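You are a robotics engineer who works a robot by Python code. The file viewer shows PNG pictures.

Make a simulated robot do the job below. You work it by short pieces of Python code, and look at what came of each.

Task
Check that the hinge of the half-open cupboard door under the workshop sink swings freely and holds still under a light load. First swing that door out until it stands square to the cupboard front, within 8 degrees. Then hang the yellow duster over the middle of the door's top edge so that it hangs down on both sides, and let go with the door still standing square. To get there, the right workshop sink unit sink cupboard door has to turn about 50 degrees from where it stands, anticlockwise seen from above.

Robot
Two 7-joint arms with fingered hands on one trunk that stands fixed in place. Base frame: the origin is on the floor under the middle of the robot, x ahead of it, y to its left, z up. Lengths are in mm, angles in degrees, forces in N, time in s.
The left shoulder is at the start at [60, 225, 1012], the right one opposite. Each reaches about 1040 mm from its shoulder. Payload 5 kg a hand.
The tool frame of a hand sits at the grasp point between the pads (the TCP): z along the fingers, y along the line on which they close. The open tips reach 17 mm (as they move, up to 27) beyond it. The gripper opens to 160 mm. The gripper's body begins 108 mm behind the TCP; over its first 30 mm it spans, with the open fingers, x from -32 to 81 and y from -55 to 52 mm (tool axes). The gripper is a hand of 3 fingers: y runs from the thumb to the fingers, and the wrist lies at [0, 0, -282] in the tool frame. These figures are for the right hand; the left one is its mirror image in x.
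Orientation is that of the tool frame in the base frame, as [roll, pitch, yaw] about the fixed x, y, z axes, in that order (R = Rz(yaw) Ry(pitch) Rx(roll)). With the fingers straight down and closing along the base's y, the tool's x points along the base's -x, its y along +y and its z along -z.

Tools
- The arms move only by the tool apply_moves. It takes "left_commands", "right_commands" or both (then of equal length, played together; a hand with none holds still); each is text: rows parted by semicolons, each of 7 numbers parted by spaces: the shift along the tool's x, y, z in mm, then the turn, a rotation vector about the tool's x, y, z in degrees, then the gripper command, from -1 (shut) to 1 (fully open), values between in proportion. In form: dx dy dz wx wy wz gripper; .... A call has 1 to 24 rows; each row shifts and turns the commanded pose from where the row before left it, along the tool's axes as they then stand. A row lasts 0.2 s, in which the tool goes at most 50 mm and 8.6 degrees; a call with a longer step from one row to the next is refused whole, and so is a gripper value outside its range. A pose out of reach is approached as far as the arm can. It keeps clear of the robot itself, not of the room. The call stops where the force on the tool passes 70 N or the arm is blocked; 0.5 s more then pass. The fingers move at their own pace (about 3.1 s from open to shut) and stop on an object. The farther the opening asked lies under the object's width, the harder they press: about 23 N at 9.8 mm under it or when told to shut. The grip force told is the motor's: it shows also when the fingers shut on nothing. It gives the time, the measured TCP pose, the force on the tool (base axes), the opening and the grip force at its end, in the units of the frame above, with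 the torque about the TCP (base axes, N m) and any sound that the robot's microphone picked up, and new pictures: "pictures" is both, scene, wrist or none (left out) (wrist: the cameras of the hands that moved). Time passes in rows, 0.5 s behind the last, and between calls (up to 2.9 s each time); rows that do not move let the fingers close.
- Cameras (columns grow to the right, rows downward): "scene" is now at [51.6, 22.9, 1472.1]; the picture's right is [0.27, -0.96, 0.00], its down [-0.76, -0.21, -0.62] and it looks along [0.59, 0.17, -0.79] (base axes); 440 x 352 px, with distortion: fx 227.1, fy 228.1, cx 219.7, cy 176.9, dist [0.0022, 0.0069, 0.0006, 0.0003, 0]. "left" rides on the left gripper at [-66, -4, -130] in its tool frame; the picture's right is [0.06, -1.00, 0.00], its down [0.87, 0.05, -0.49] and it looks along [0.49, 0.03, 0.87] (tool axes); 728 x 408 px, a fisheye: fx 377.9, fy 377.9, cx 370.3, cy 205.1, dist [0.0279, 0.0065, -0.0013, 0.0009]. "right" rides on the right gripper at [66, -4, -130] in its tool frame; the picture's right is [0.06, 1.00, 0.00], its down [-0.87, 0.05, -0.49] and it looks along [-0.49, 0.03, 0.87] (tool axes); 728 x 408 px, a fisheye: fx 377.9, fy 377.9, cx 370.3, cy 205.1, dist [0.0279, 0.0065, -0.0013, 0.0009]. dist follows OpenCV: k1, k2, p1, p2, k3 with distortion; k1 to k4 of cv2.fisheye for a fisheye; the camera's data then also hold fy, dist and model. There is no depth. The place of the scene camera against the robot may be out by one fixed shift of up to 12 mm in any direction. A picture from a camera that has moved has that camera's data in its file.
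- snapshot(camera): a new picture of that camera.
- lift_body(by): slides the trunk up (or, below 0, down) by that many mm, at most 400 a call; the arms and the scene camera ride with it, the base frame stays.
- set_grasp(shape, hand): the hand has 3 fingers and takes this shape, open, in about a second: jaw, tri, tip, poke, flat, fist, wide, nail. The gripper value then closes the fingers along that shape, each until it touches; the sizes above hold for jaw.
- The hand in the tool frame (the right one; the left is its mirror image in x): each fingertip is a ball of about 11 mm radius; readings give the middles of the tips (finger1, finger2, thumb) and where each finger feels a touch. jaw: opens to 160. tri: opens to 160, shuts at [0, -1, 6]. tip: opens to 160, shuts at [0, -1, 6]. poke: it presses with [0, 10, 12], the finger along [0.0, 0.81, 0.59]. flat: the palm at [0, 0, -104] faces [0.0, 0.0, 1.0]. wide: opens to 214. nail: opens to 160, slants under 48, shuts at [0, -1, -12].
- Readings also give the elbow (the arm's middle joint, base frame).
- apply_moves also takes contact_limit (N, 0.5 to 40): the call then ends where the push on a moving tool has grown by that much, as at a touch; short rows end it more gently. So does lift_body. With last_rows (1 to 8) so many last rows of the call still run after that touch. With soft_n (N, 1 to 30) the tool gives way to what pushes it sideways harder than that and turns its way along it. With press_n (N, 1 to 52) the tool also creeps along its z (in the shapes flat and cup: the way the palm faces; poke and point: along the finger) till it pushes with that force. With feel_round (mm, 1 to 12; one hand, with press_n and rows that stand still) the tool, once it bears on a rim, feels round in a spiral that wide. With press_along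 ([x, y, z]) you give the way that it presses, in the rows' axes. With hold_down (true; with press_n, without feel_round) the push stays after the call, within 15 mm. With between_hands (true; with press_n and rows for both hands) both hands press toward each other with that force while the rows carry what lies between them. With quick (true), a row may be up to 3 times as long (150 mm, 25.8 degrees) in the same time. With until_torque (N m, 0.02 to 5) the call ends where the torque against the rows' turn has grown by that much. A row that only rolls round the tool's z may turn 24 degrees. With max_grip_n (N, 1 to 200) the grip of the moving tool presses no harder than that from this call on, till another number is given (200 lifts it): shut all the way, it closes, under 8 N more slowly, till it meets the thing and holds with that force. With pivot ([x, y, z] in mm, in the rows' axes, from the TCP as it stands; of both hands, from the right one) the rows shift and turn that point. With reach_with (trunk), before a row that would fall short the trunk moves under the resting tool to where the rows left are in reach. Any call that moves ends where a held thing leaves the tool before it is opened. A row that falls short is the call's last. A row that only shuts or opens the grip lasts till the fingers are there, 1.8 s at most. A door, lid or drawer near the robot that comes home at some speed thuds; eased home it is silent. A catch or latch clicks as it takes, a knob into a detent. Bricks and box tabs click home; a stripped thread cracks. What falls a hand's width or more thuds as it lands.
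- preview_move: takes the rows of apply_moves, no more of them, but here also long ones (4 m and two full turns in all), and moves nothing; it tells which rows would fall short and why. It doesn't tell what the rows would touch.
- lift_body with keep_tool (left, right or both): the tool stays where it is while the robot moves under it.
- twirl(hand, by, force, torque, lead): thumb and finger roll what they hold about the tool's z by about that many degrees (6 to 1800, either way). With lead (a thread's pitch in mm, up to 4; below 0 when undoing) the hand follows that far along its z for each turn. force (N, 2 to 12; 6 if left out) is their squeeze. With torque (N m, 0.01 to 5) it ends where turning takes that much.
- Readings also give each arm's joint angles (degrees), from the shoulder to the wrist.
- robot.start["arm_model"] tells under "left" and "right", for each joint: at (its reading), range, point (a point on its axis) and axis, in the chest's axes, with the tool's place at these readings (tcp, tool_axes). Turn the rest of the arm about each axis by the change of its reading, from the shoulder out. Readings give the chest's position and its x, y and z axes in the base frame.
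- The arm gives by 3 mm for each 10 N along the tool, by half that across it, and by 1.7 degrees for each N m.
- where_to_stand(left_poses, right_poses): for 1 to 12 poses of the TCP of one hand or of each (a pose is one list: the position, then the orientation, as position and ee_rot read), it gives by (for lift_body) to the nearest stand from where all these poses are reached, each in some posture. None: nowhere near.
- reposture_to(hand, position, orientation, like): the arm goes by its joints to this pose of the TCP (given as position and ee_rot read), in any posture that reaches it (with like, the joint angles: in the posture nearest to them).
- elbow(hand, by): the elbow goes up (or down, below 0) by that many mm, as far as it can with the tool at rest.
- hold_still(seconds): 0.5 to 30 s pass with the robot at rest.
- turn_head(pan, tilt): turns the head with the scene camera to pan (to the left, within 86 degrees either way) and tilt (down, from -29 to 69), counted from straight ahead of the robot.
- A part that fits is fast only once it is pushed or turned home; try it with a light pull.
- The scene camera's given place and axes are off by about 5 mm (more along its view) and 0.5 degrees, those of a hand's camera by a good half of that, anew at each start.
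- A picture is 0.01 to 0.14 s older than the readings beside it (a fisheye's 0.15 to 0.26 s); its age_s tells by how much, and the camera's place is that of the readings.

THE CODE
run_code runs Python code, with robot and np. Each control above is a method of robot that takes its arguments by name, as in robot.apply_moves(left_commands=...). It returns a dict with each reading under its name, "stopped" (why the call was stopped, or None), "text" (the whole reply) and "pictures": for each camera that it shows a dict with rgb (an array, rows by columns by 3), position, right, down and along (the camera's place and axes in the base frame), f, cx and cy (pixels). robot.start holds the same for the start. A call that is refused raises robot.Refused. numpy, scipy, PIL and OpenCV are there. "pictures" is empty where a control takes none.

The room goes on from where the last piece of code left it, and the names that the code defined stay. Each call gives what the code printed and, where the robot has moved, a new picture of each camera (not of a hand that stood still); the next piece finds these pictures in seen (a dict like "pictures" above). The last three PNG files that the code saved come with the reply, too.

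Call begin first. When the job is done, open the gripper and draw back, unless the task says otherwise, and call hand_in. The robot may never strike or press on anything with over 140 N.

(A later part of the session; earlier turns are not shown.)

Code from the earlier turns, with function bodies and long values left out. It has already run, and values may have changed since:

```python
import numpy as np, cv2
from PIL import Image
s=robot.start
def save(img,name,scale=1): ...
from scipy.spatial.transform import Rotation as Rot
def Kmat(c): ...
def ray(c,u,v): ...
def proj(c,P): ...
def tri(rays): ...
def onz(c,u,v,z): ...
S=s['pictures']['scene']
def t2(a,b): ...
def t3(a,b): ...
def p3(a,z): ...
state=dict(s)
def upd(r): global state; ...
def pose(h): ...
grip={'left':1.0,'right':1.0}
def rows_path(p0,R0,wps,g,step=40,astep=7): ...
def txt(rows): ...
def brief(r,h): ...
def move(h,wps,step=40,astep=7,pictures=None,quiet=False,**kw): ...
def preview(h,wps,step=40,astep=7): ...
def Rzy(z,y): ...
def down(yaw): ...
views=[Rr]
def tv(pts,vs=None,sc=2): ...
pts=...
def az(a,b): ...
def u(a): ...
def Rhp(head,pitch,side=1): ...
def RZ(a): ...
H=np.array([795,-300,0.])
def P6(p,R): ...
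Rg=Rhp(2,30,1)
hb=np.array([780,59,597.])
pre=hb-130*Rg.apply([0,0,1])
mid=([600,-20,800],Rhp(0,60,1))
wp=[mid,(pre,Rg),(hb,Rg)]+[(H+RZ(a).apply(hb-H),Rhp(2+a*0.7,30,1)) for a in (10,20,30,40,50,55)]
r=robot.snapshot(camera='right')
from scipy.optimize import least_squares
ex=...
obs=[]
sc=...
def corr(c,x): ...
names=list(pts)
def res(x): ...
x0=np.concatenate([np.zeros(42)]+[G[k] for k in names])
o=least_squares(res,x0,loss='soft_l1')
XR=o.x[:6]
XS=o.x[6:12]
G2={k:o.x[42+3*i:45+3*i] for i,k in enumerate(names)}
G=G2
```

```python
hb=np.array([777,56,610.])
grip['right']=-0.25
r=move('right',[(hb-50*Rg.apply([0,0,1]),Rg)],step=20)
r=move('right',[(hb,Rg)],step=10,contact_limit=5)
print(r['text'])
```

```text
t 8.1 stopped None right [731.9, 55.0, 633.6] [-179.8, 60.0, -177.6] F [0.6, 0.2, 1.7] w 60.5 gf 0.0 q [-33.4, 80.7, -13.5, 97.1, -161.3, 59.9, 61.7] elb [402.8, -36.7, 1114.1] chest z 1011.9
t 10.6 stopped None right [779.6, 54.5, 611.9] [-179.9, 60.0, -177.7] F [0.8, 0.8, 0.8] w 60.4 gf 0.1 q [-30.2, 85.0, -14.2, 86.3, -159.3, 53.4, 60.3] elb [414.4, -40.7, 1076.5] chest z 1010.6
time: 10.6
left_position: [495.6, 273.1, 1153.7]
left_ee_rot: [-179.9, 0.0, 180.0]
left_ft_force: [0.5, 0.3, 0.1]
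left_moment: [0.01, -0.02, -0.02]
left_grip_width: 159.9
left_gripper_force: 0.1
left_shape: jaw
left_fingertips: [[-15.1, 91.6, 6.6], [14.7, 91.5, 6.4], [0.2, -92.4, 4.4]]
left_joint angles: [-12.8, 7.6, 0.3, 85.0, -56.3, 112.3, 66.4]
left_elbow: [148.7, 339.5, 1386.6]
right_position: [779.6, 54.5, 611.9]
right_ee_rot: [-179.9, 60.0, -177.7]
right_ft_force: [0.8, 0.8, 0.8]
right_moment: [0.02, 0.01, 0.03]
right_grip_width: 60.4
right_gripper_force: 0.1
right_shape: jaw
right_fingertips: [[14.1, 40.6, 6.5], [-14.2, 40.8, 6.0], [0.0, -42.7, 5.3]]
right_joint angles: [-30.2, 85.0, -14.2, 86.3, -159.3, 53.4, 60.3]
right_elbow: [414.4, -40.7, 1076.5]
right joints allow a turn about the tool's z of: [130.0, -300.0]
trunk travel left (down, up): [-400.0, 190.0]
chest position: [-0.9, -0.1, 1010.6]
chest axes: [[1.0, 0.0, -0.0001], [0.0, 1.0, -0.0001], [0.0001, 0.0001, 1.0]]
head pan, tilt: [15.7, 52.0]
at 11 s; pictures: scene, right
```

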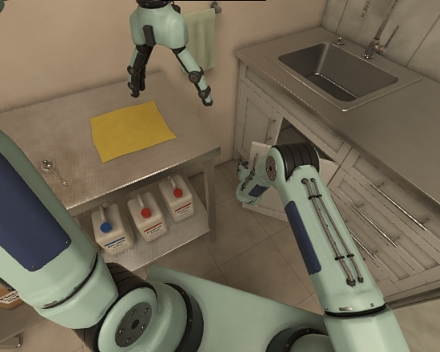

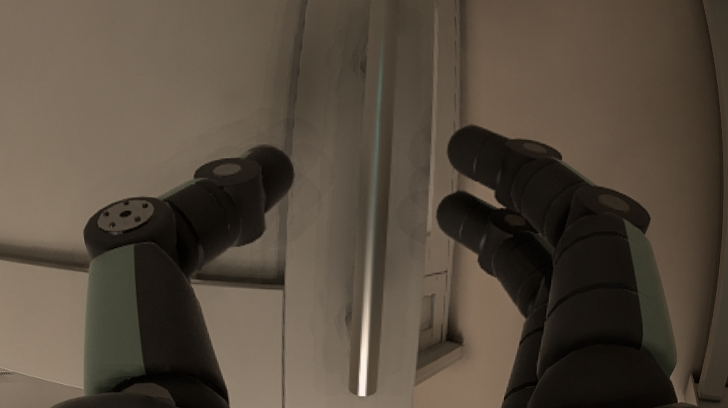

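```python
r=upd(robot.apply_moves(right_commands='0 0 0 0 0 0 -1; 0 0 0 0 0 0 -1; 0 0 0 0 0 0 -1',max_grip_n=20)); grip['right']=-1
print('\n'.join(l for l in r['text'].split('\n') if not l.startswith('left')))
```

```text
time: 13.5
right_position: [778.9, 57.3, 611.4]
right_ee_rot: [179.9, 60.0, -178.0]
right_ft_force: [-0.4, 0.6, -0.1]
right_mean force: [-0.04, 0.05, 0.09]
right_moment: [0.1, -0.13, -0.04]
right_grip_width: 1.9
right_gripper_force: 20.0
right_shape: jaw
right_fingertips: [[15.0, 10.0, 3.8], [-15.5, 2.8, 2.9], [-0.2, -6.2, 1.7]]
right_touch: [[17.7, 4.7, -0.6], -, -]
right_joint angles: [-30.2, 85.1, -14.1, 86.3, -159.5, 53.7, 60.5]
right_elbow: [413.9, -41.4, 1073.7]
right joints allow a turn about the tool's z of: [130.0, -300.0]
trunk travel left (down, up): [-400.0, 190.0]
chest position: [-0.8, 0.0, 1010.5]
chest axes: [[1.0, 0.0001, -0.0002], [-0.0001, 1.0, -0.0002], [0.0002, 0.0002, 1.0]]
head pan, tilt: [15.7, 52.0]
at 14 s; pictures: scene, right
```

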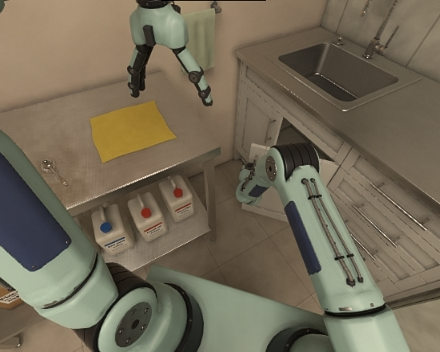

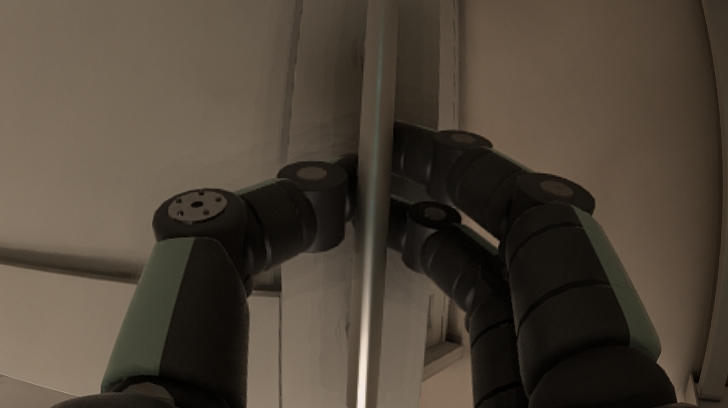

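```python
H=np.array([792,-298,0.])
p_g,R_g=pose('right')
def arc(a): return (H+RZ(a).apply(p_g-H),RZ(a*0.75)*R_g)
r=move('right',[arc(a) for a in np.arange(1,12.1,1)],contact_limit=20)
print(r['right_moment'],r['right_fingertips'],r.get('right_touch'))
```

```text
t 16.6 stopped None right [741.2, 53.1, 611.6] [-179.0, 60.1, -173.7] F [0.9, -1.4, 1.5] w 0.1 gf 19.9 q [-46.4, 90.0, -32.5, 94.5, -164.2, 48.6, 89.0] elb [352.4, 48.1, 1075.0] chest z 1011.9
[0.14, -0.17, 0.16] [[14.3, 8.9, 4.9], [-14.8, 3.2, 4.6], [0.4, -6.9, 3.2]] [[18.2, 3.9, -1.0], [-15.5, -0.3, 9.9], [-0.4, -2.4, -5.2]]
at 17 s; pictures: scene, right
```

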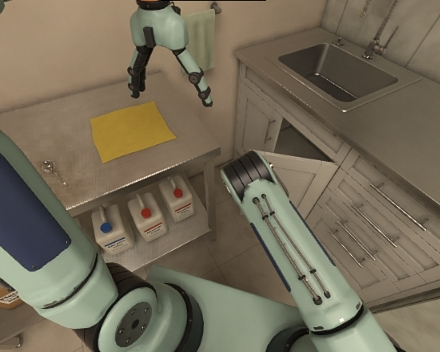

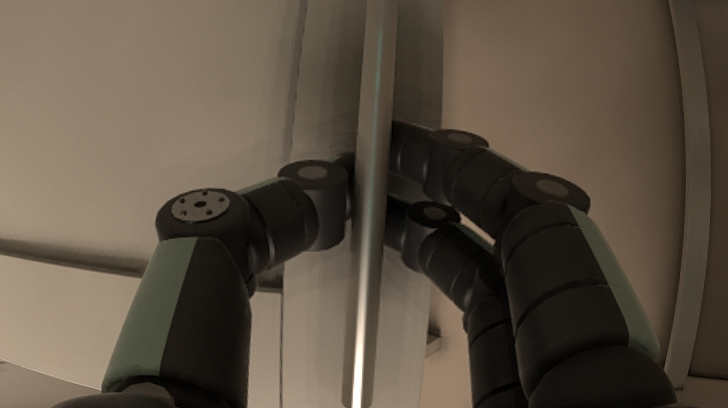

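```python
def show(r,h='right'):
    o='left' if h=='right' else 'right'
    print('\n'.join(l for l in r['text'].split('\n') if not l.startswith(o)))
show(r)
preview('right',[arc(a) for a in np.arange(8,52.1,4)])
```

```text
time: 16.6
right_position: [741.2, 53.1, 611.6]
right_ee_rot: [-179.0, 60.1, -173.7]
right_ft_force: [0.9, -1.4, 1.5]
right_moment: [0.14, -0.17, 0.16]
right_grip_width: 0.1
right_gripper_force: 19.9
right_shape: jaw
right_fingertips: [[14.3, 8.9, 4.9], [-14.8, 3.2, 4.6], [0.4, -6.9, 3.2]]
right_touch: [[18.2, 3.9, -1.0], [-15.5, -0.3, 9.9], [-0.4, -2.4, -5.2]]
right_joint angles: [-46.4, 90.0, -32.5, 94.5, -164.2, 48.6, 89.0]
right_elbow: [352.4, 48.1, 1075.0]
right hand out of reach, approached as far as the arm can: row 7 (row 7: joint 5 at its end (1 is at the shoulder); short by 7.0 mm and 2.0 degrees)
right joints allow a turn about the tool's z of: [100.0, -260.0]
trunk travel left (down, up): [-400.0, 190.0]
chest position: [0.2, 0.5, 1011.9]
chest axes: [[1.0, -0.0003, 0.0], [0.0003, 1.0, -0.0001], [0.0, 0.0001, 1.0]]
head pan, tilt: [15.7, 52.0]
right hand would fall short: row 1, 2, 3, 4, 5, 6, 7, 8, 9, 10, 11, 12 (row 1: joint 5 at its end (1 is at the shoulder); short by 12.0 mm and 3.0 degrees; another posture of the arm reaches the last pose; with reach_with the robot looks for a place from which the rows are in reach)
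right fingertips at the last pose, as now bent (base frame): [[496.0, -83.0, 597.0], [510.0, -78.0, 623.0], [510.0, -91.0, 611.0]]
at 17 s; pictures: scene
```

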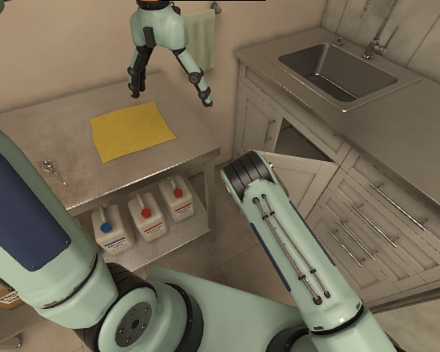

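```python
AM=s['arm_model']
def fk(h,q,cz=None,pts_=False):
    m=AM[h];R=np.eye(3);t=np.zeros(3);PP=[]
    for i in range(7):
        a=np.array(m['axis'][i]);a=a/np.linalg.norm(a);p=np.array(m['point'][i])
        PP.append(R@p+t)
        Ri=Rot.from_rotvec(a*np.radians(q[i]-m['at'][i])).as_matrix()
        t=R@(p-Ri@p)+t;R=R@Ri
    c=np.array([0,0,cz if cz else state['chest position'][2]])
    T=R@np.array(m['tcp'])+t+c;A=R@np.array(m['tool_axes']).T
    if pts_: return T,A,[x+c for x in PP]
    return T,A
T,A,PP=fk('right',state['right_joint angles'],pts_=True);print(T,Rot.from_matrix(A).as_euler('xyz',degrees=True),PP)
def ik(h,p,R,q0,cz=None,w=0.02):
    rg=np.array(AM[h]['range'])
    def f(q):
        T,A=fk(h,q,cz)
        return np.concatenate([T-p,np.degrees((R.inv()*Rot.from_matrix(A)).as_rotvec())*4,(q-q0)*w])
    o=least_squares(f,np.clip(q0,rg[:,0]+1e-3,rg[:,1]-1e-3),bounds=(rg[:,0],rg[:,1]))
    return o.x,np.linalg.norm(o.fun[:6])
rng=np.random.default_rng(0)
rg=np.array(AM['right']['range'])
for a in (6,28,50):
    print('a',a)
    sols=[]
    for i in range(25):
        q,e=ik('right',*arc(a),rng.uniform(rg[:,0],rg[:,1])*.8,w=0.005)
        if e<1: sols.append(q)
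    for q in sorted(sols,key=lambda q:q[2]): print(q.round(0),fk('right',q,pts_=True)[2][3].round(0))
```

```text
[741.2  54.8 611.7] [-179.    60.1 -173.7] [array([  59.9, -166.3,  851.6]), array([  59.9, -224.8, 1012. ]), array([ 143. , -142.9, 1041.9]), array([ 352. ,   46.1, 1076. ]), array([417.7,  59.6, 977. ]), array([498. ,  32.7, 752.1]), array([558.4,  38.2, 717.2])]
a 6
[-70. 118. -67.  95.  11. -36.   3.] [213. 139. 930.]
[-67. 112. -61.  95.  18. -36. -12.] [237. 135. 965.]
[-62. 105. -54.  95.  25. -39. -28.] [ 267.  121. 1004.]
[-48.  91. -35.  95.  37. -48. -60.] [ 345.   55. 1071.]
[-39.  86. -24.  95.  41. -54. -73.] [ 383.    4. 1088.]
[-30.  83. -13.  95.  42. -60. -85.] [ 415.  -49. 1089.]
[-29.  83. -13.  95.  42. -60. -85.] [ 416.  -52. 1089.]
[-24.  82.  -7.  95.  43. -63. -91.] [ 430.  -80. 1084.]
[-20.  82.  -2.  95.  43. -65. -95.] [ 439. -103. 1078.]
[ -14.   82.    5.   95.   42.  -68. -101.] [ 449. -134. 1066.]
[  -8.   83.   12.   95.   42.  -72. -107.] [ 458. -168. 1048.]
[  -7.   83.   13.   95.   41.  -72. -108.] [ 459. -174. 1043.]
[   0.   85.   22.   95.   40.  -76. -116.] [ 463. -213. 1014.]
[   6.   88.   29.   95.   38.  -78. -122.] [ 463. -238.  988.]
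[ 19.  98.  45.  95. 164.  83.  -8.] [ 442. -292.  901.]
a 28
[-74. 118. -57. 121.  29. -80.   4.] [188. 148. 928.]
[-74. 118. -57. 121.  29. -80.   4.] [188. 148. 928.]
[-62. 104. -49. 121.  29. -83. -16.] [ 265.  123. 1011.]
[-49.  91. -38. 121.  27. -85. -37.] [ 342.   57. 1074.]
[-43.  87. -32. 121. 157.  85.  85.] [ 369.   22. 1090.]
[-41.  86. -31. 121. 157.  85.  83.] [ 377.   12. 1094.]
[-33.  82. -24. 121.  25. -85. -58.] [ 405.  -38. 1104.]
[-29.  80. -20. 121.  25. -85. -64.] [ 419.  -66. 1106.]
[-17.  77.  -9. 121.  23. -85. -78.] [ 444. -139. 1100.]
[ -4.  76.   3. 121. 152.  84.  38.] [ 458. -217. 1076.]
[  2.  77.   8. 121. 152.  84.  31.] [ 460. -252. 1059.]
[  23.   84.   27.  121.   17.  -81. -127.] [ 439. -359.  974.]
[ 24.  84.  28. 121. 151.  81.   5.] [ 435. -366.  967.]
[ 45. 101.  47. 121. 152.  77. -26.] [ 354. -432.  829.]
[ 54. 110.  53. 121. 153.  75. -40.] [ 304. -431.  765.]
[ 59. 118.  57. 121.  15. -74. 169.] [ 263. -417.  721.]
[ 59. 118.  57. 121.  15. -74. 169.] [ 263. -417.  721.]
a 50
[-118.  -84. -145.  134.  147.   49.  -14.] [ 269. -552.  904.]
[-35.  97. -47. 134. 112. 130.  62.] [ 399.   -5. 1013.]
[-29.  91. -42. 134. 112. 124.  57.] [ 423.  -52. 1040.]
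[ -14.   80.  -30.  134.    3. -109.  -63.] [ 454. -162. 1075.]
[ -13.   79.  -29.  134.    2. -108.  -64.] [ 455. -171. 1076.]
[  -7.   76.  -24.  134.   -3. -103.  -73.] [ 457. -212. 1081.]
[  -6.   76.  -23.  134.   -4. -101.  -75.] [ 457. -225. 1081.]
[  4.  73. -15. 134.  -9. -93. -88.] [ 453. -288. 1079.]
[  4.  72. -14. 134.  -9. -92. -88.] [ 452. -291. 1079.]
[ 12.  71.  -8. 134. -12. -86. -97.] [ 443. -336. 1072.]
[ 13.  71.  -6. 134. 118.  85.  32.] [ 441. -346. 1069.]
[ 16.  71.  -4. 134. 119.  82.  30.] [ 435. -364. 1064.]
[ 30.  71.   9. 134. 124.  71.  21.] [ 401. -439. 1033.]
[ 35.  72.  13. 134. 126.  68.  18.] [ 388. -460. 1020.]
[ 43.  74.  19. 134. 130.  62.  11.] [ 360. -494.  993.]
[  60.   83.   34.  134.   -9.  -50. -164.] [ 281. -548.  915.]
[ 61.  83.  35. 134. 146.  49. -13.] [ 274. -551.  908.]
at 17 s; pictures: none, as the robot has not moved
```

```python
r=upd(robot.apply_moves(right_commands='0 0 0 0 0 0 -0.25; 0 0 0 0 0 0 -0.25')); grip['right']=-0.25
brief(r,'right')
p_rel,R_rel=pose('right')
preview('right',[(p_rel-60*R_rel.apply([0,0,1]),Rhp(0,35,1)),([620,20,720],Rhp(0,50,1)),([560,-40,820],Rhp(0,65,1))])
```

```text
t 18.8 stopped None right [741.1, 53.6, 611.1] [-178.8, 59.8, -173.8] F [-0.2, 0.7, -1.0] w 60.0 gf 0.0 q [-46.4, 90.0, -32.5, 94.4, -163.7, 48.1, 88.8] elb [349.5, 43.4, 1079.5] chest z 1011.9
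every row is in reach
right fingertips at the last pose, as now bent (base frame): [[549.0, 1.0, 808.0], [576.0, 0.0, 821.0], [563.0, -82.0, 816.0]]
at 19 s; pictures: scene, right
```

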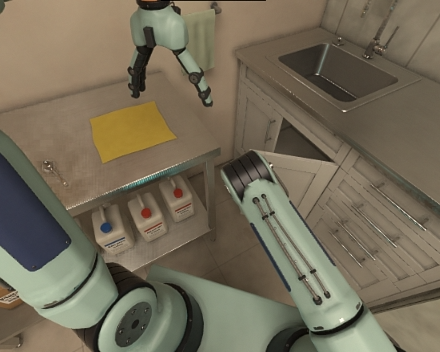

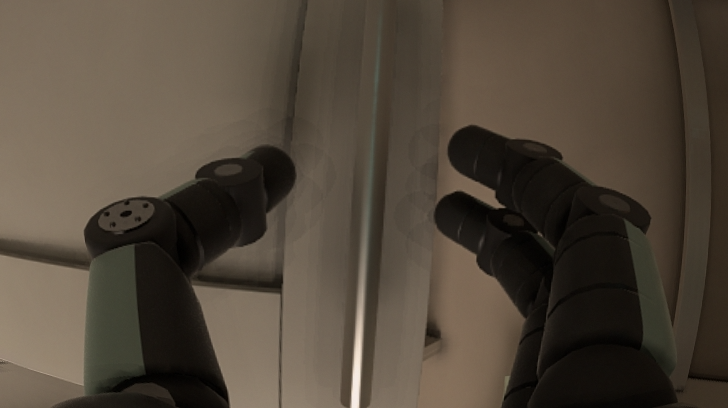

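```python
r=move('right',[(p_rel-60*R_rel.apply([0,0,1]),Rhp(0,35,1)),([620,10,720],Rhp(0,50,1)),([560,-40,810],Rhp(0,62,1))],step=20,astep=4)
q0=np.array(state['right_joint angles'])
for tgt in [([570,-30,770],Rhp(4,50,1)),([580,-20,740],Rhp(4,42,1))]:
    q1,e=ik('right',*tgt,np.array([-25,50,-5,115,40,-45,-95.]));print(q1,e)
    for f in np.linspace(0,1,9):
        T,A,PP=fk('right',q0+(q1-q0)*f,pts_=True);print(T.round(0),PP[5].round(0),PP[3].round(0))
```

```text
t 22.5 stopped None right [559.3, -39.5, 810.5] [179.8, 28.1, -180.0] F [0.9, -0.1, 0.1] w 60.0 gf 0.1 q [-65.8, 47.2, -47.6, 126.3, -132.4, -3.6, 73.0] elb [215.6, -54.9, 1345.1] chest z 1011.5
[ -35.7   44.3  -10.7  132.6   54.3  -40.5 -105.5] 0.006776459525641477
[559. -38. 810.] [ 426.  -40. 1058.] [ 214.  -55. 1344.]
[529. -14. 783.] [ 423.  -41. 1043.] [ 230.  -64. 1341.]
[509.  18. 769.] [ 420.  -42. 1030.] [ 245.  -74. 1337.]
[505.  50. 767.] [ 415.  -42. 1018.] [ 259.  -85. 1334.]
[516.  72. 773.] [ 411.  -43. 1008.] [ 272.  -97. 1331.]
[537.  76. 781.] [ 405.  -43. 1000.] [ 284. -110. 1327.]
[561.  59. 785.] [400. -43. 993.] [ 295. -123. 1323.]
[575.  21. 782.] [395. -43. 989.] [ 305. -136. 1320.]
[570. -30. 770.] [389. -43. 986.] [ 314. -151. 1316.]
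[-32.6  53.1  -7.3 133.1  50.6 -59.4 -89.9] 0.0054933047360654266
[559. -38. 810.] [ 426.  -40. 1058.] [ 214.  -55. 1344.]
[516. -11. 771.] [ 423.  -40. 1035.] [ 234.  -59. 1336.]
[486.  30. 749.] [ 418.  -39. 1014.] [ 253.  -65. 1328.]
[477.  72. 744.] [412. -39. 994.] [ 271.  -72. 1319.]
[489. 103. 748.] [405. -39. 977.] [ 289.  -80. 1310.]
[517. 112. 755.] [397. -38. 961.] [ 307.  -90. 1301.]
[551.  93. 758.] [389. -37. 948.] [ 323. -101. 1291.]
[577.  47. 753.] [380. -36. 937.] [ 338. -113. 1282.]
[580. -20. 740.] [371. -35. 929.] [ 353. -127. 1271.]
at 22 s; pictures: scene, right
```

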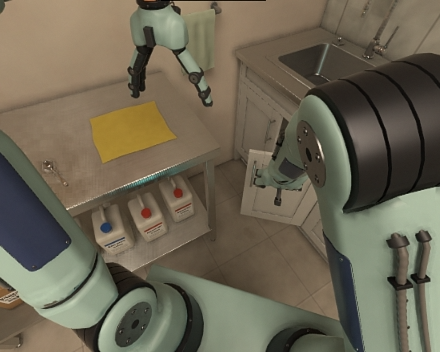

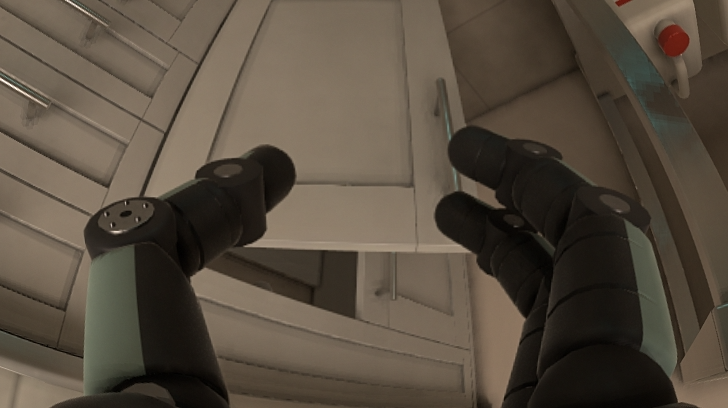

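```python
tgt=([560,-60,795],Rhp(2,57,1))
q1,e=ik('right',*tgt,np.array([-35,42,-15,130,45,-25,-100.]));print(q1,e)
ym=-1e9
for f in np.linspace(0,1,9):
    T,A,PP=fk('right',q0+(q1-q0)*f,pts_=True);print(T.round(0));ym=max(ym,T[1])
if ym<50:
    pp=P6(*tgt)
    r=upd(robot.reposture_to(hand='right',position=pp[:3],orientation=pp[3:],like=[float(x) for x in q1]));brief(r,'right')
    Rg2=Rhp(6.3,30,1); hb2=np.array([741.,53.5,611])
    wp=[(hb2-100*Rg2.apply([0,0,1]),Rg2),(hb2,Rg2)]+[arc(a) for a in np.arange(10,54.1,4)]
    preview('right',wp)
```

```text
[ -50.2   40.6  -30.4  131.7   52.1  -17.6 -112.4] 0.013435800040089249
[559. -38. 810.]
[547. -27. 800.]
[540. -14. 795.]
[540.  -3. 794.]
[546.   3. 797.]
[556.   0. 800.]
[564. -12. 802.]
[567. -33. 801.]
[560. -60. 795.]
t 29.8 stopped None right [560.3, -60.7, 797.2] [179.9, 33.1, -178.3] F [-0.2, -0.8, 0.5] w 60.0 gf 0.0 q [-48.6, 40.1, -28.5, 131.8, 54.5, -18.8, -114.5] elb [260.5, -131.3, 1349.8] chest z 1011.7
every row is in reach
right fingertips at the last pose, as now bent (base frame): [[467.0, -71.0, 593.0], [478.0, -62.0, 619.0], [528.0, -128.0, 607.0]]
at 30 s; pictures: scene, right
```

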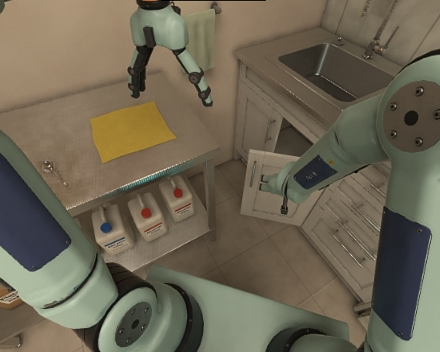

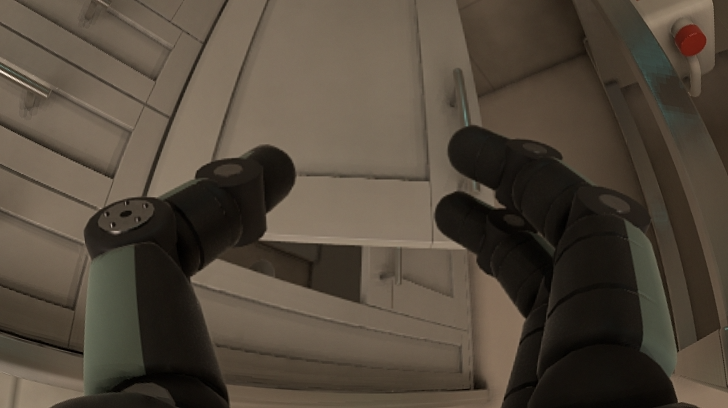

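```python
r=move('right',[(hb2-100*Rg2.apply([0,0,1]),Rg2),(hb2-50*Rg2.apply([0,0,1]),Rg2)],step=20,astep=4)
r=move('right',[(hb2+np.array([-2,0,0]),Rg2)],step=10,contact_limit=5)
```

```text
t 32.7 stopped None right [698.5, 50.7, 632.6] [-179.9, 60.0, -173.4] F [0.3, 0.2, -0.3] w 60.0 gf 0.0 q [-33.9, 79.5, -14.2, 104.8, 45.1, -65.3, -79.1] elb [401.5, -33.2, 1120.3] chest z 1011.6
t 34.9 stopped None right [738.4, 51.7, 611.4] [-179.9, 59.8, -173.5] F [0.2, -0.9, 0.0] w 60.0 gf 0.0 q [-31.8, 83.2, -15.5, 95.7, 42.6, -59.2, -82.1] elb [407.3, -38.0, 1093.1] chest z 1011.6
at 35 s; pictures: scene, right
```

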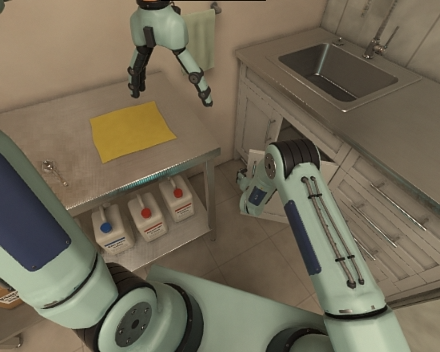

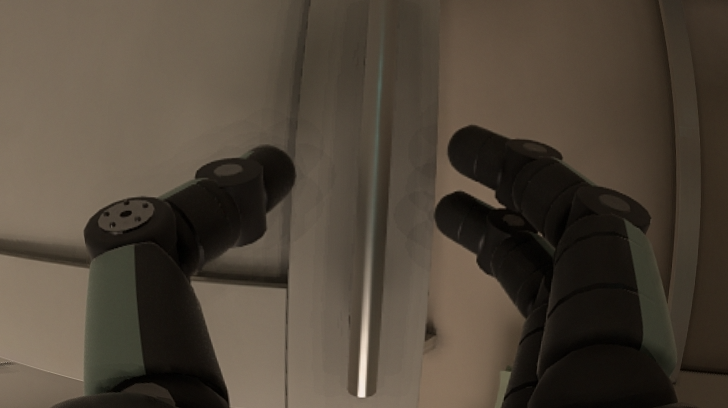

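```python
r=upd(robot.apply_moves(right_commands='0 0 0 0 0 0 -1; 0 0 0 0 0 0 -1; 0 0 0 0 0 0 -1',max_grip_n=15)); grip['right']=-1
brief(r,'right')
r=move('right',[arc(a) for a in np.arange(8,28.1,1)],contact_limit=20)
show(r)
```

```text
t 38.2 stopped None right [738.1, 51.4, 611.1] [-180.0, 59.8, -173.5] F [0.8, -1.6, 1.2] w 0.0 gf 10.3 q [-31.7, 83.2, -15.5, 95.8, 42.4, -59.3, -82.0] elb [407.7, -40.9, 1091.0] chest z 1011.6
t 43.9 stopped None right [613.4, 11.9, 610.9] [179.6, 60.4, -157.5] F [2.2, -3.0, -0.4] w 0.0 gf 14.8 q [-24.4, 78.7, -15.5, 121.0, 24.7, -86.0, -68.9] elb [430.1, -90.3, 1104.6] chest z 1010.6
time: 43.9
right_position: [613.4, 11.9, 610.9]
right_ee_rot: [179.6, 60.4, -157.5]
right_ft_force: [2.2, -3.0, -0.4]
right_moment: [0.08, -0.05, 0.1]
right_grip_width: 0.0
right_gripper_force: 14.8
right_shape: jaw
right_fingertips: [[15.9, 10.8, 4.8], [-15.4, 6.1, 4.2], [-0.4, -5.8, 4.3]]
right_touch: [[18.0, 4.4, -0.3], [-15.3, 1.1, 11.3], [-0.8, -2.7, -5.5]]
right_joint angles: [-24.4, 78.7, -15.5, 121.0, 24.7, -86.0, -68.9]
right_elbow: [430.1, -90.3, 1104.6]
right joints allow a turn about the tool's z of: [360.0, -140.0]
trunk travel left (down, up): [-400.0, 190.0]
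chest position: [-0.4, -0.8, 1010.6]
chest axes: [[1.0, 0.0, -0.0002], [0.0, 1.0, 0.0002], [0.0002, -0.0002, 1.0]]
head pan, tilt: [15.7, 52.0]
at 44 s; pictures: scene, right
```

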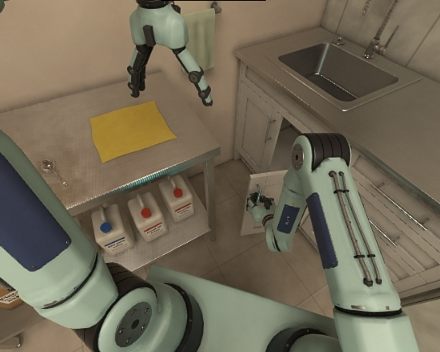

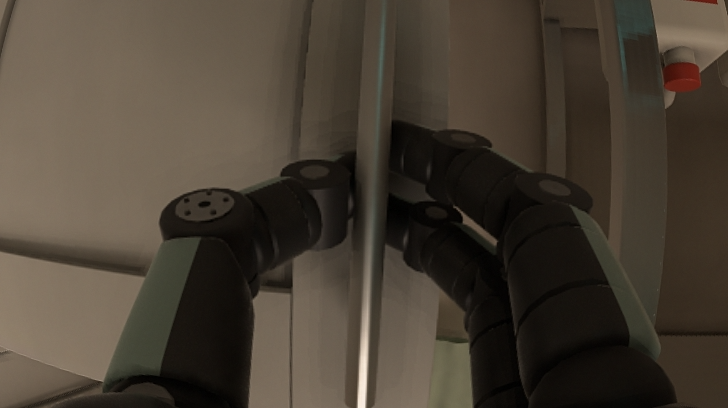

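```python
def arc2(a):
    p,R=arc(a); d=p-H; d[2]=0; d/=np.linalg.norm(d)
    return p-d*(a-24)*0.1,R
r=move('right',[arc2(a) for a in np.arange(29.5,49.6,1)],contact_limit=20)
show(r)
```

```text
t 49.8 stopped None right [514.9, -80.9, 612.2] [179.7, 59.9, -140.8] F [-2.4, 2.2, -0.1] w 0.0 gf 15.7 q [-11.9, 77.8, -28.0, 133.9, -0.1, -105.8, -66.5] elb [454.3, -179.9, 1083.1] chest z 1010.6
time: 49.8
right_position: [514.9, -80.9, 612.2]
right_ee_rot: [179.7, 59.9, -140.8]
right_ft_force: [-2.4, 2.2, -0.1]
right_moment: [0.15, -0.03, 0.0]
right_grip_width: 0.0
right_gripper_force: 15.7
right_shape: jaw
right_fingertips: [[14.7, 12.1, 6.9], [-16.0, 4.3, 4.7], [-0.1, -2.9, 4.1]]
right_touch: [[18.5, 6.7, 1.7], -, -]
right_joint angles: [-11.9, 77.8, -28.0, 133.9, -0.1, -105.8, -66.5]
right_elbow: [454.3, -179.9, 1083.1]
right joints allow a turn about the tool's z of: [360.0, -180.0]
trunk travel left (down, up): [-400.0, 190.0]
chest position: [-0.5, -0.6, 1010.6]
chest axes: [[1.0, 0.0, -0.0001], [0.0, 1.0, -0.0001], [0.0001, 0.0001, 1.0]]
head pan, tilt: [15.7, 52.0]
at 50 s; pictures: scene, right
```

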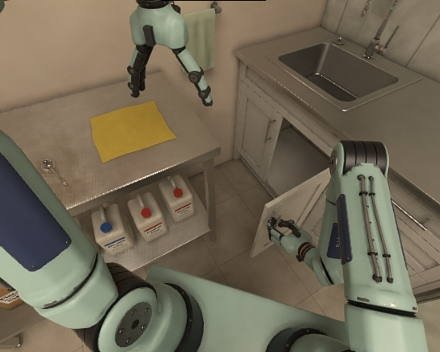

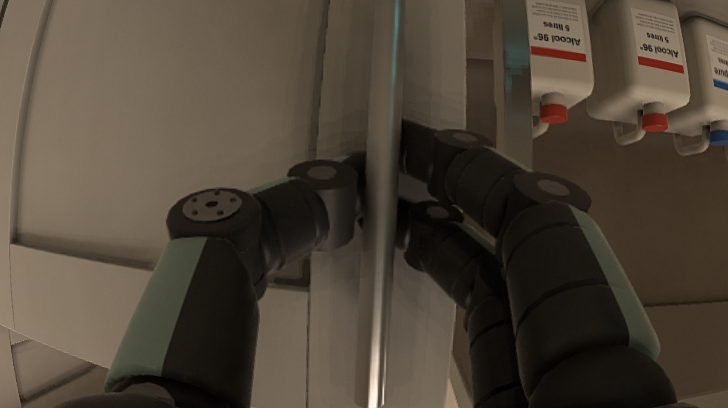

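```python
r=upd(robot.apply_moves(right_commands='0 0 0 0 0 0 -0.3; 0 0 0 0 0 0 -0.3')); grip['right']=-0.3
brief(r,'right')
def overlay(c,polys,name,sc=3,crop=None):
    im=cv2.resize(c['rgb'],None,fx=sc,fy=sc,interpolation=cv2.INTER_CUBIC).copy()
    for P,col in polys:
        P=np.array(P,float)
        if len(P)==1:
            q=(proj(c,P)[0]+.5)*sc-.5; cv2.circle(im,tuple(int(round(x)) for x in q),4,col,1);continue
        Q=np.concatenate([np.linspace(P[i],P[i+1],12) for i in range(len(P)-1)])
        q=(proj(c,Q)+.5)*sc-.5
        cv2.polylines(im,[np.round(q).astype(np.int32)],False,col,1,cv2.LINE_AA)
    if crop: im=im[crop[1]*sc:crop[3]*sc,crop[0]*sc:crop[2]*sc]
    Image.fromarray(im).save(name)
def doorpoly(a): return [H+RZ(a).apply(G[k]-H) for k in ('top hinge front','top free front','bot free','bot hinge')]
c=robot.snapshot(camera='scene')['pictures']['scene']
overlay(corr(c,XS),[(doorpoly(49.5),(255,0,0))],'ov.png',5,(200,100,400,300))
p,R=pose('right')
preview('right',[(p-55*R.apply([0,0,1]),R),([440,-130,760],Rhp(30,50,1)),([480,-120,900],Rhp(20,70,1))])
```

```text
t 51.9 stopped None right [515.7, -81.1, 613.6] [180.0, 59.8, -140.6] F [0.5, -0.3, 0.1] w 57.5 gf 0.0 q [-12.1, 77.8, -28.1, 133.9, 0.0, -105.6, -66.5] elb [453.8, -180.3, 1078.6] chest z 1010.6
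right hand would fall short: row 2, 3 (row 2: joint 4 at its end (1 is at the shoulder); short by 99.0 mm and 18.0 degrees; another posture of the arm reaches the last pose; with reach_with the robot looks for a place from which the rows are in reach)
right fingertips at the last pose, as now bent (base frame): [[455.0, -85.0, 889.0], [481.0, -74.0, 899.0], [494.0, -154.0, 895.0]]
at 52 s; pictures: scene, right, ov.png
```

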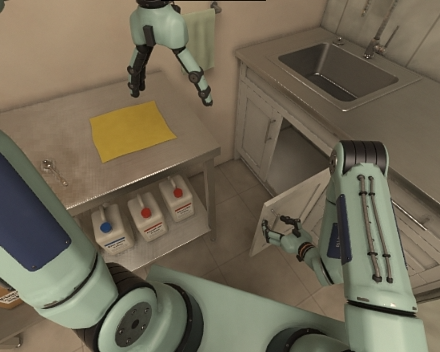

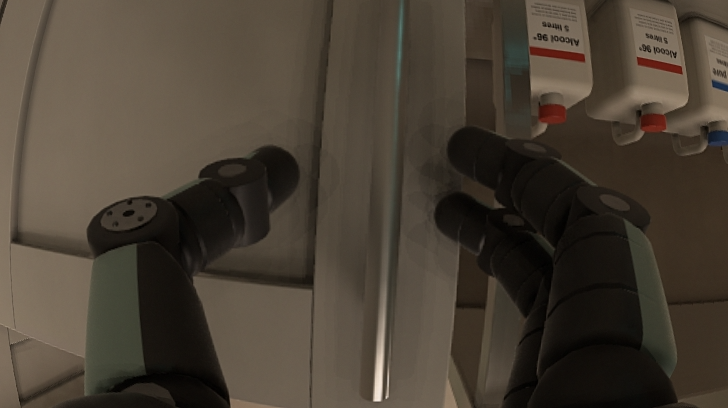

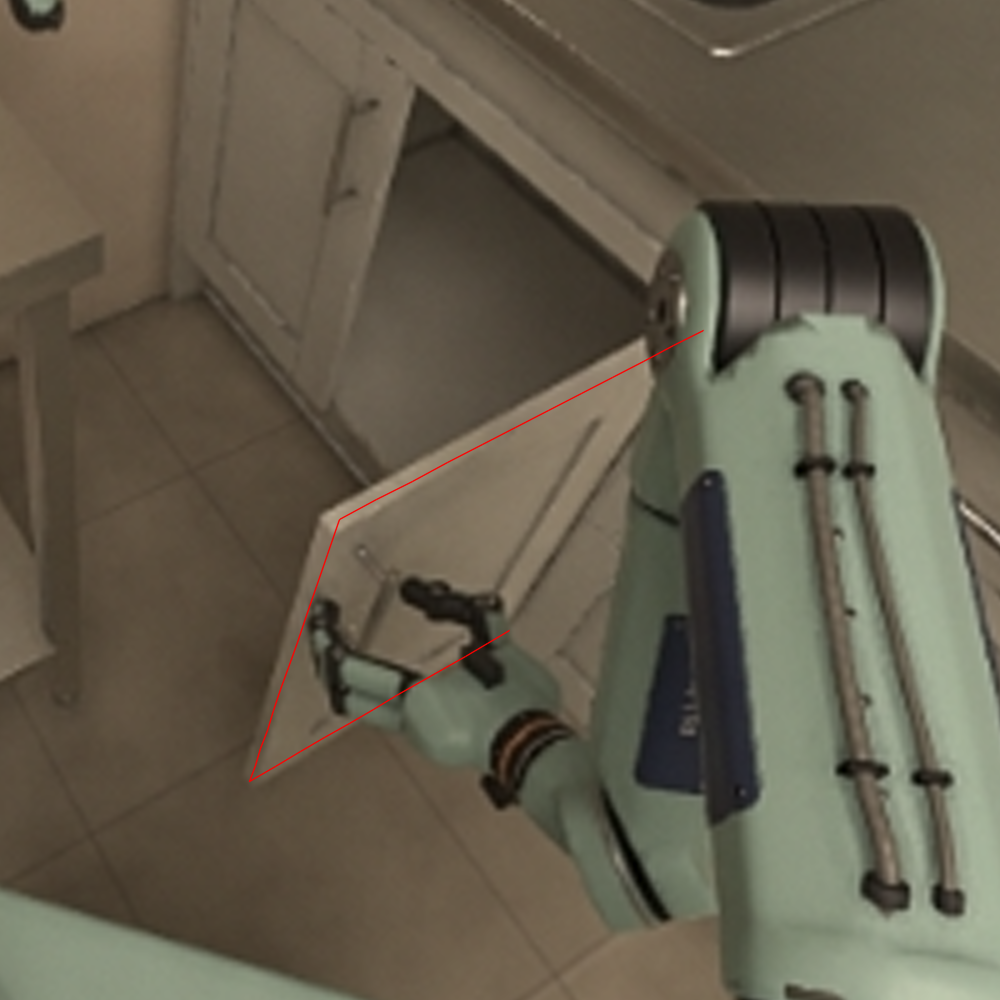

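```python
r=move('right',[(p-55*R.apply([0,0,1]),R)],step=14)
r=upd(robot.lift_body(by=180));brief(r,'right');brief(r,'left')
preview('right',[([500,-110,880],Rhp(30,50,1)),([540,-130,980],Rhp(30,75,1))])
```

```text
t 53.2 stopped None right [479.3, -109.5, 639.8] [-179.9, 59.8, -140.5] F [0.1, 0.0, 0.8] w 57.1 gf 0.0 q [-8.4, 74.5, -30.7, 141.4, -2.6, -111.9, -68.1] elb [454.8, -215.9, 1093.6] chest z 1010.5
t 55.9 stopped None right [479.2, -109.6, 821.2] [-180.0, 59.8, -140.6] F [0.6, 0.5, -0.6] w 57.1 gf 0.1 q [-8.9, 74.7, -31.0, 141.4, -2.2, -112.3, -67.5] elb [457.1, -207.4, 1273.6] chest z 1189.6
t 55.9 stopped None left [495.2, 272.5, 1334.1] [-179.9, 0.0, 180.0] F [-0.6, 0.5, -0.2] w 159.9 gf 0.0 q [-12.8, 7.6, 0.2, 84.7, -56.4, 112.6, 66.1] elb [148.6, 339.4, 1567.0] chest z 1189.6
every row is in reach
right fingertips at the last pose, as now bent (base frame): [[508.0, -103.0, 970.0], [534.0, -88.0, 978.0], [560.0, -164.0, 975.0]]
at 56 s; pictures: scene, right, left
```

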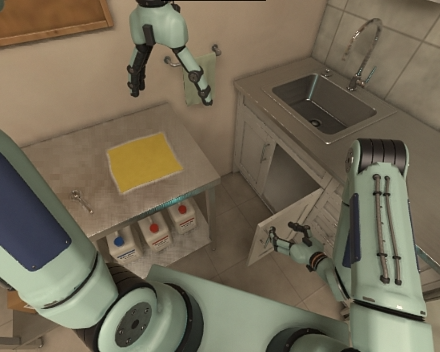

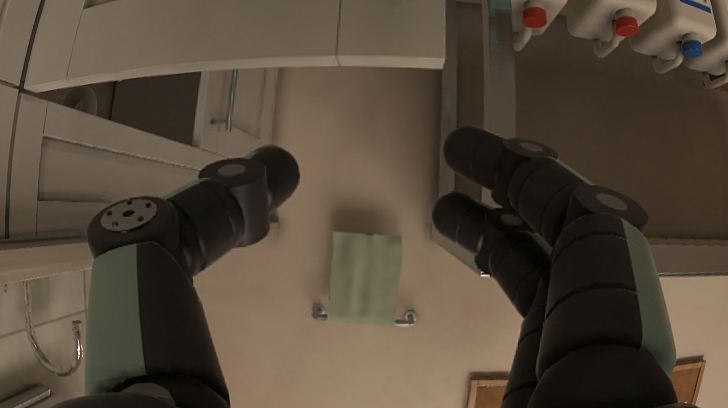

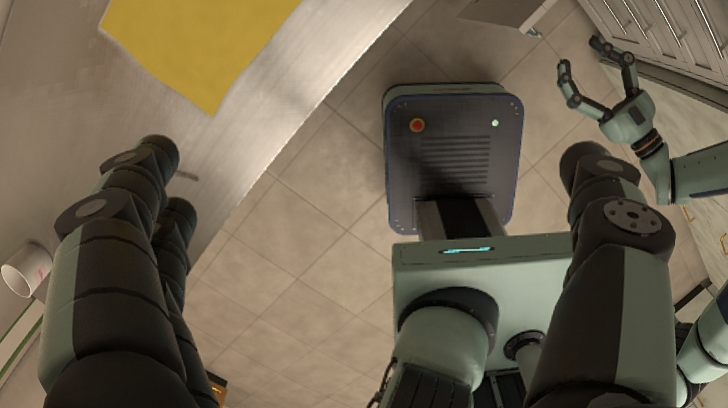

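```python
r=move('right',[([500,-110,880],Rhp(30,50,1)),([540,-130,980],Rhp(30,75,1))],step=25,astep=5)
c1=robot.snapshot(camera='right')['pictures']['right']
r=move('right',[([620,-120,1000],Rhp(35,90,1))],step=25,astep=5)
c2=robot.snapshot(camera='right')['pictures']['right']
overlay(corr(c1,XR),[(doorpoly(49.5),(255,0,0))],'ov1.png',2)
overlay(corr(c2,XR),[(doorpoly(49.5),(255,0,0))],'ov2.png',2)
```

```text
t 59.1 stopped None right [539.0, -129.5, 982.0] [-179.9, 14.9, -150.1] F [1.1, 0.7, 0.3] w 57.1 gf 0.1 q [-2.5, 29.0, 9.4, 124.1, -58.0, 28.7, -72.9] elb [290.4, -324.8, 1511.3] chest z 1191.3
t 60.5 stopped None right [620.3, -120.9, 997.4] [180.0, -0.1, -144.8] F [0.0, 0.3, -0.2] w 57.1 gf 0.0 q [-3.5, 43.2, 13.8, 93.0, -53.5, 65.4, -105.5] elb [362.1, -291.0, 1451.5] chest z 1191.3
at 60 s; pictures: scene, right, ov1.png, ov2.png
```

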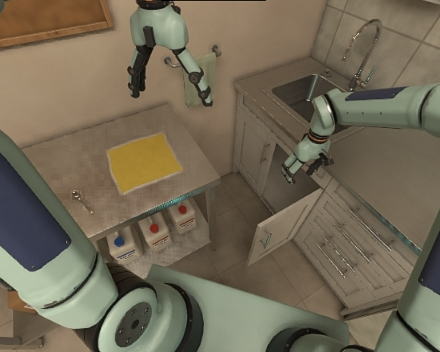

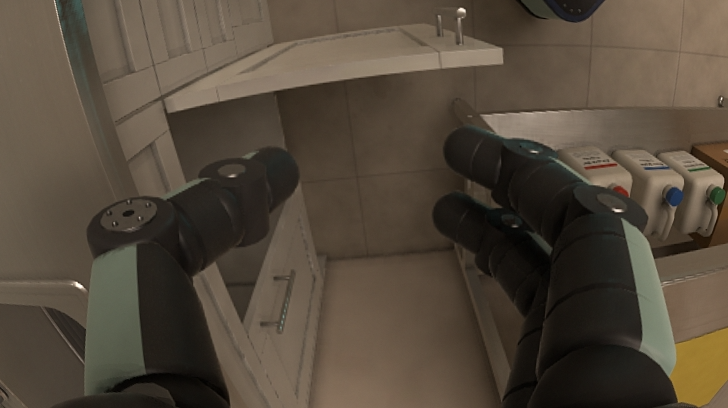

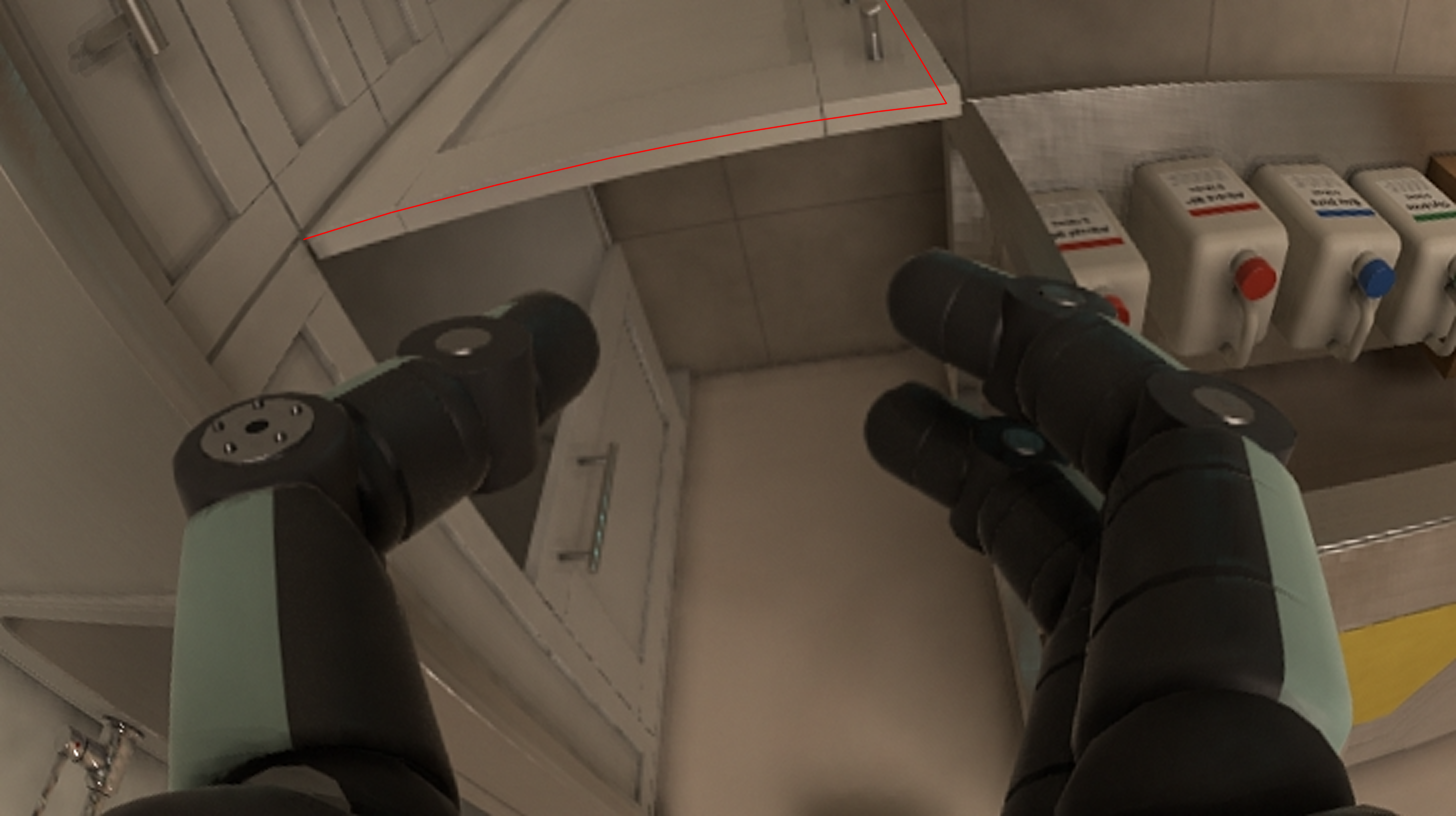

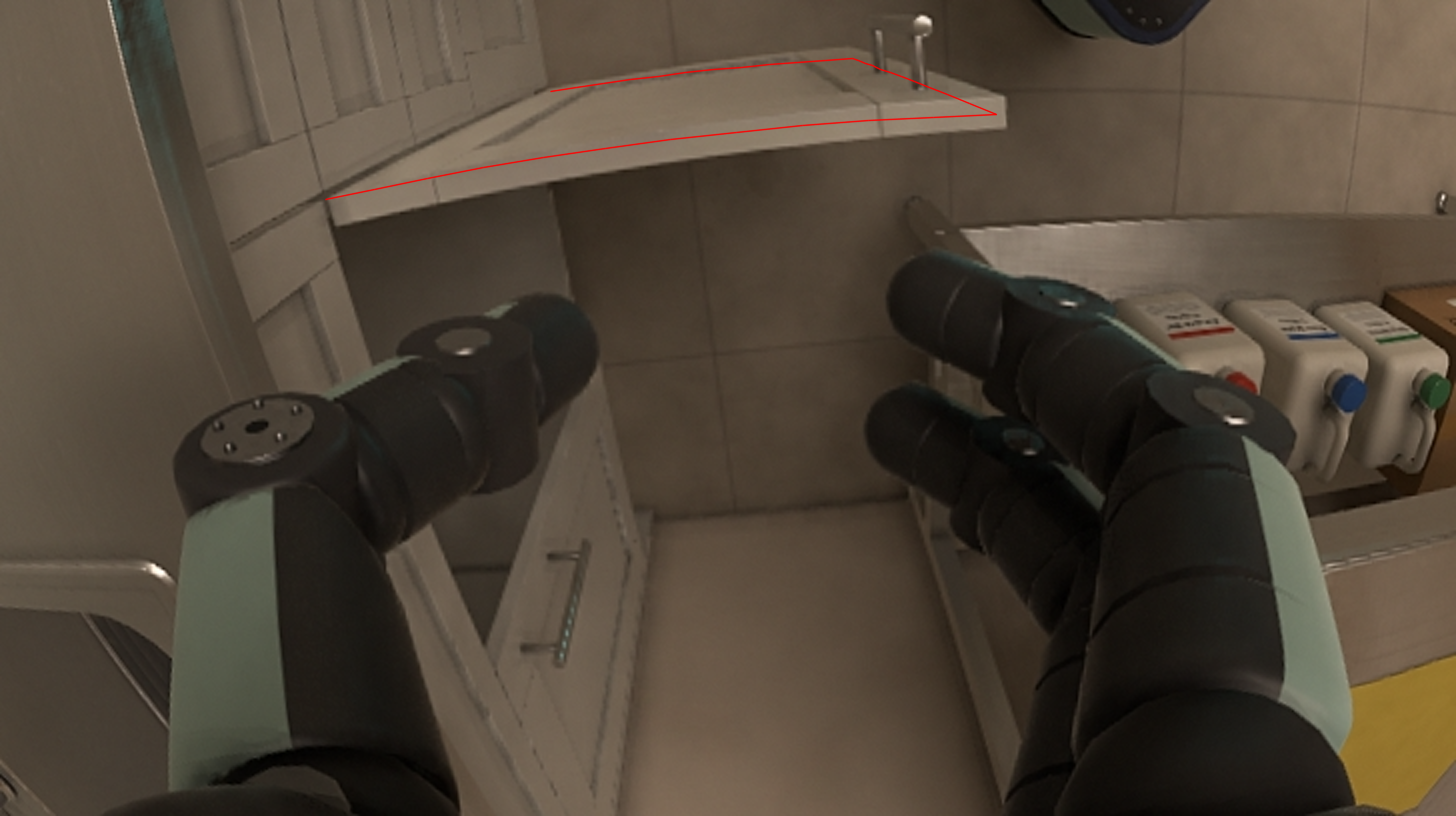

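```python
vs=[corr(c1,XR),corr(c2,XR)]
def oz(c,p,z,sc=2): return onz(c,(p[0]+.5)/sc-.5,(p[1]+.5)/sc-.5,z)
D={'ff':[(959,85),(1005,96)],'fb':[(960,115),(1005,128)],'hf':[(304,236),(328,196)],'hb':[(318,260),(336,226)]}
for k,v in D.items(): print(k,tv(v,vs),[oz(c,p,730) for c,p in zip(vs,v)])
for i in (0,1):
    print(az(oz(vs[i],D['hb'][i],730),oz(vs[i],D['fb'][i],730)),az(oz(vs[i],D['hf'][i],730),oz(vs[i],D['ff'][i],730)))
# cupboard front: lower edge of the false drawer, floor lines
print('front',az(oz(vs[0],(318,260),730),oz(vs[0],(527,575),730)),az(oz(vs[0],(0,0),730),oz(vs[0],(1,1),730)))
print('tile',az(oz(vs[1],(690,170),0),oz(vs[1],(735,510),0)),az(oz(vs[1],(612,365),0),oz(vs[1],(860,340),0)))
DM=np.mean([oz(c,p,730) for v in D.values() for c,p in zip(vs,v)],0);print(DM)
print('counter edge',[oz(vs[1],p,900) for p in [(110,20),(175,240),(232,390)]])
```

```text
ff (array([506.3, -30.9, 730.1]), [1.1, 1.1]) [array([506. , -29.6, 730. ]), array([506.7, -32. , 730. ])]
fb (array([518.7, -18. , 727.7]), [0.8, 0.8]) [array([518.1, -18.2, 730. ]), array([519.3, -19.7, 730. ])]
hf (array([ 784.9, -299.6,  727.7]), [0.2, 0.2]) [array([ 782.9, -299.1,  730. ]), array([ 783.6, -298.7,  730. ])]
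hb (array([ 798.7, -286.6,  727.1]), [0.2, 0.2]) [array([ 796.1, -286. ,  730. ]), array([ 797. , -285.5,  730. ])]
136.07362773003481 135.77744397352413
136.25461618086288 136.0763574200078
front 45.015504143526265 69.4649738146444
tile 44.74438592860881 135.21974574740528
[ 651.2 -158.6  730. ]
counter edge [array([ 685.4, -354.4,  900. ]), array([ 744.8, -291.6,  900. ]), array([ 789.8, -245.7,  900. ])]
at 60 s; pictures: none, as the robot has not moved
```

```python
r=move('right',[([560,-160,1150],Rhp(35,90,1))],step=30,astep=5)
r=upd(robot.turn_head(pan=-60,tilt=40));save(r['pictures']['scene']['rgb'],'h1.png',2.5);hc=r['pictures']['scene']
r=upd(robot.turn_head(pan=10,tilt=52))
```

```text
t 62.1 stopped None right [558.7, -160.1, 1150.4] [-179.9, 0.1, -144.8] F [-1.1, 0.1, -0.6] w 57.1 gf 0.1 q [-3.8, 24.3, 16.3, 97.6, -50.8, 80.9, -116.7] elb [257.7, -321.7, 1531.4] chest z 1191.3
at 66 s; pictures: scene, right, h1.png
```

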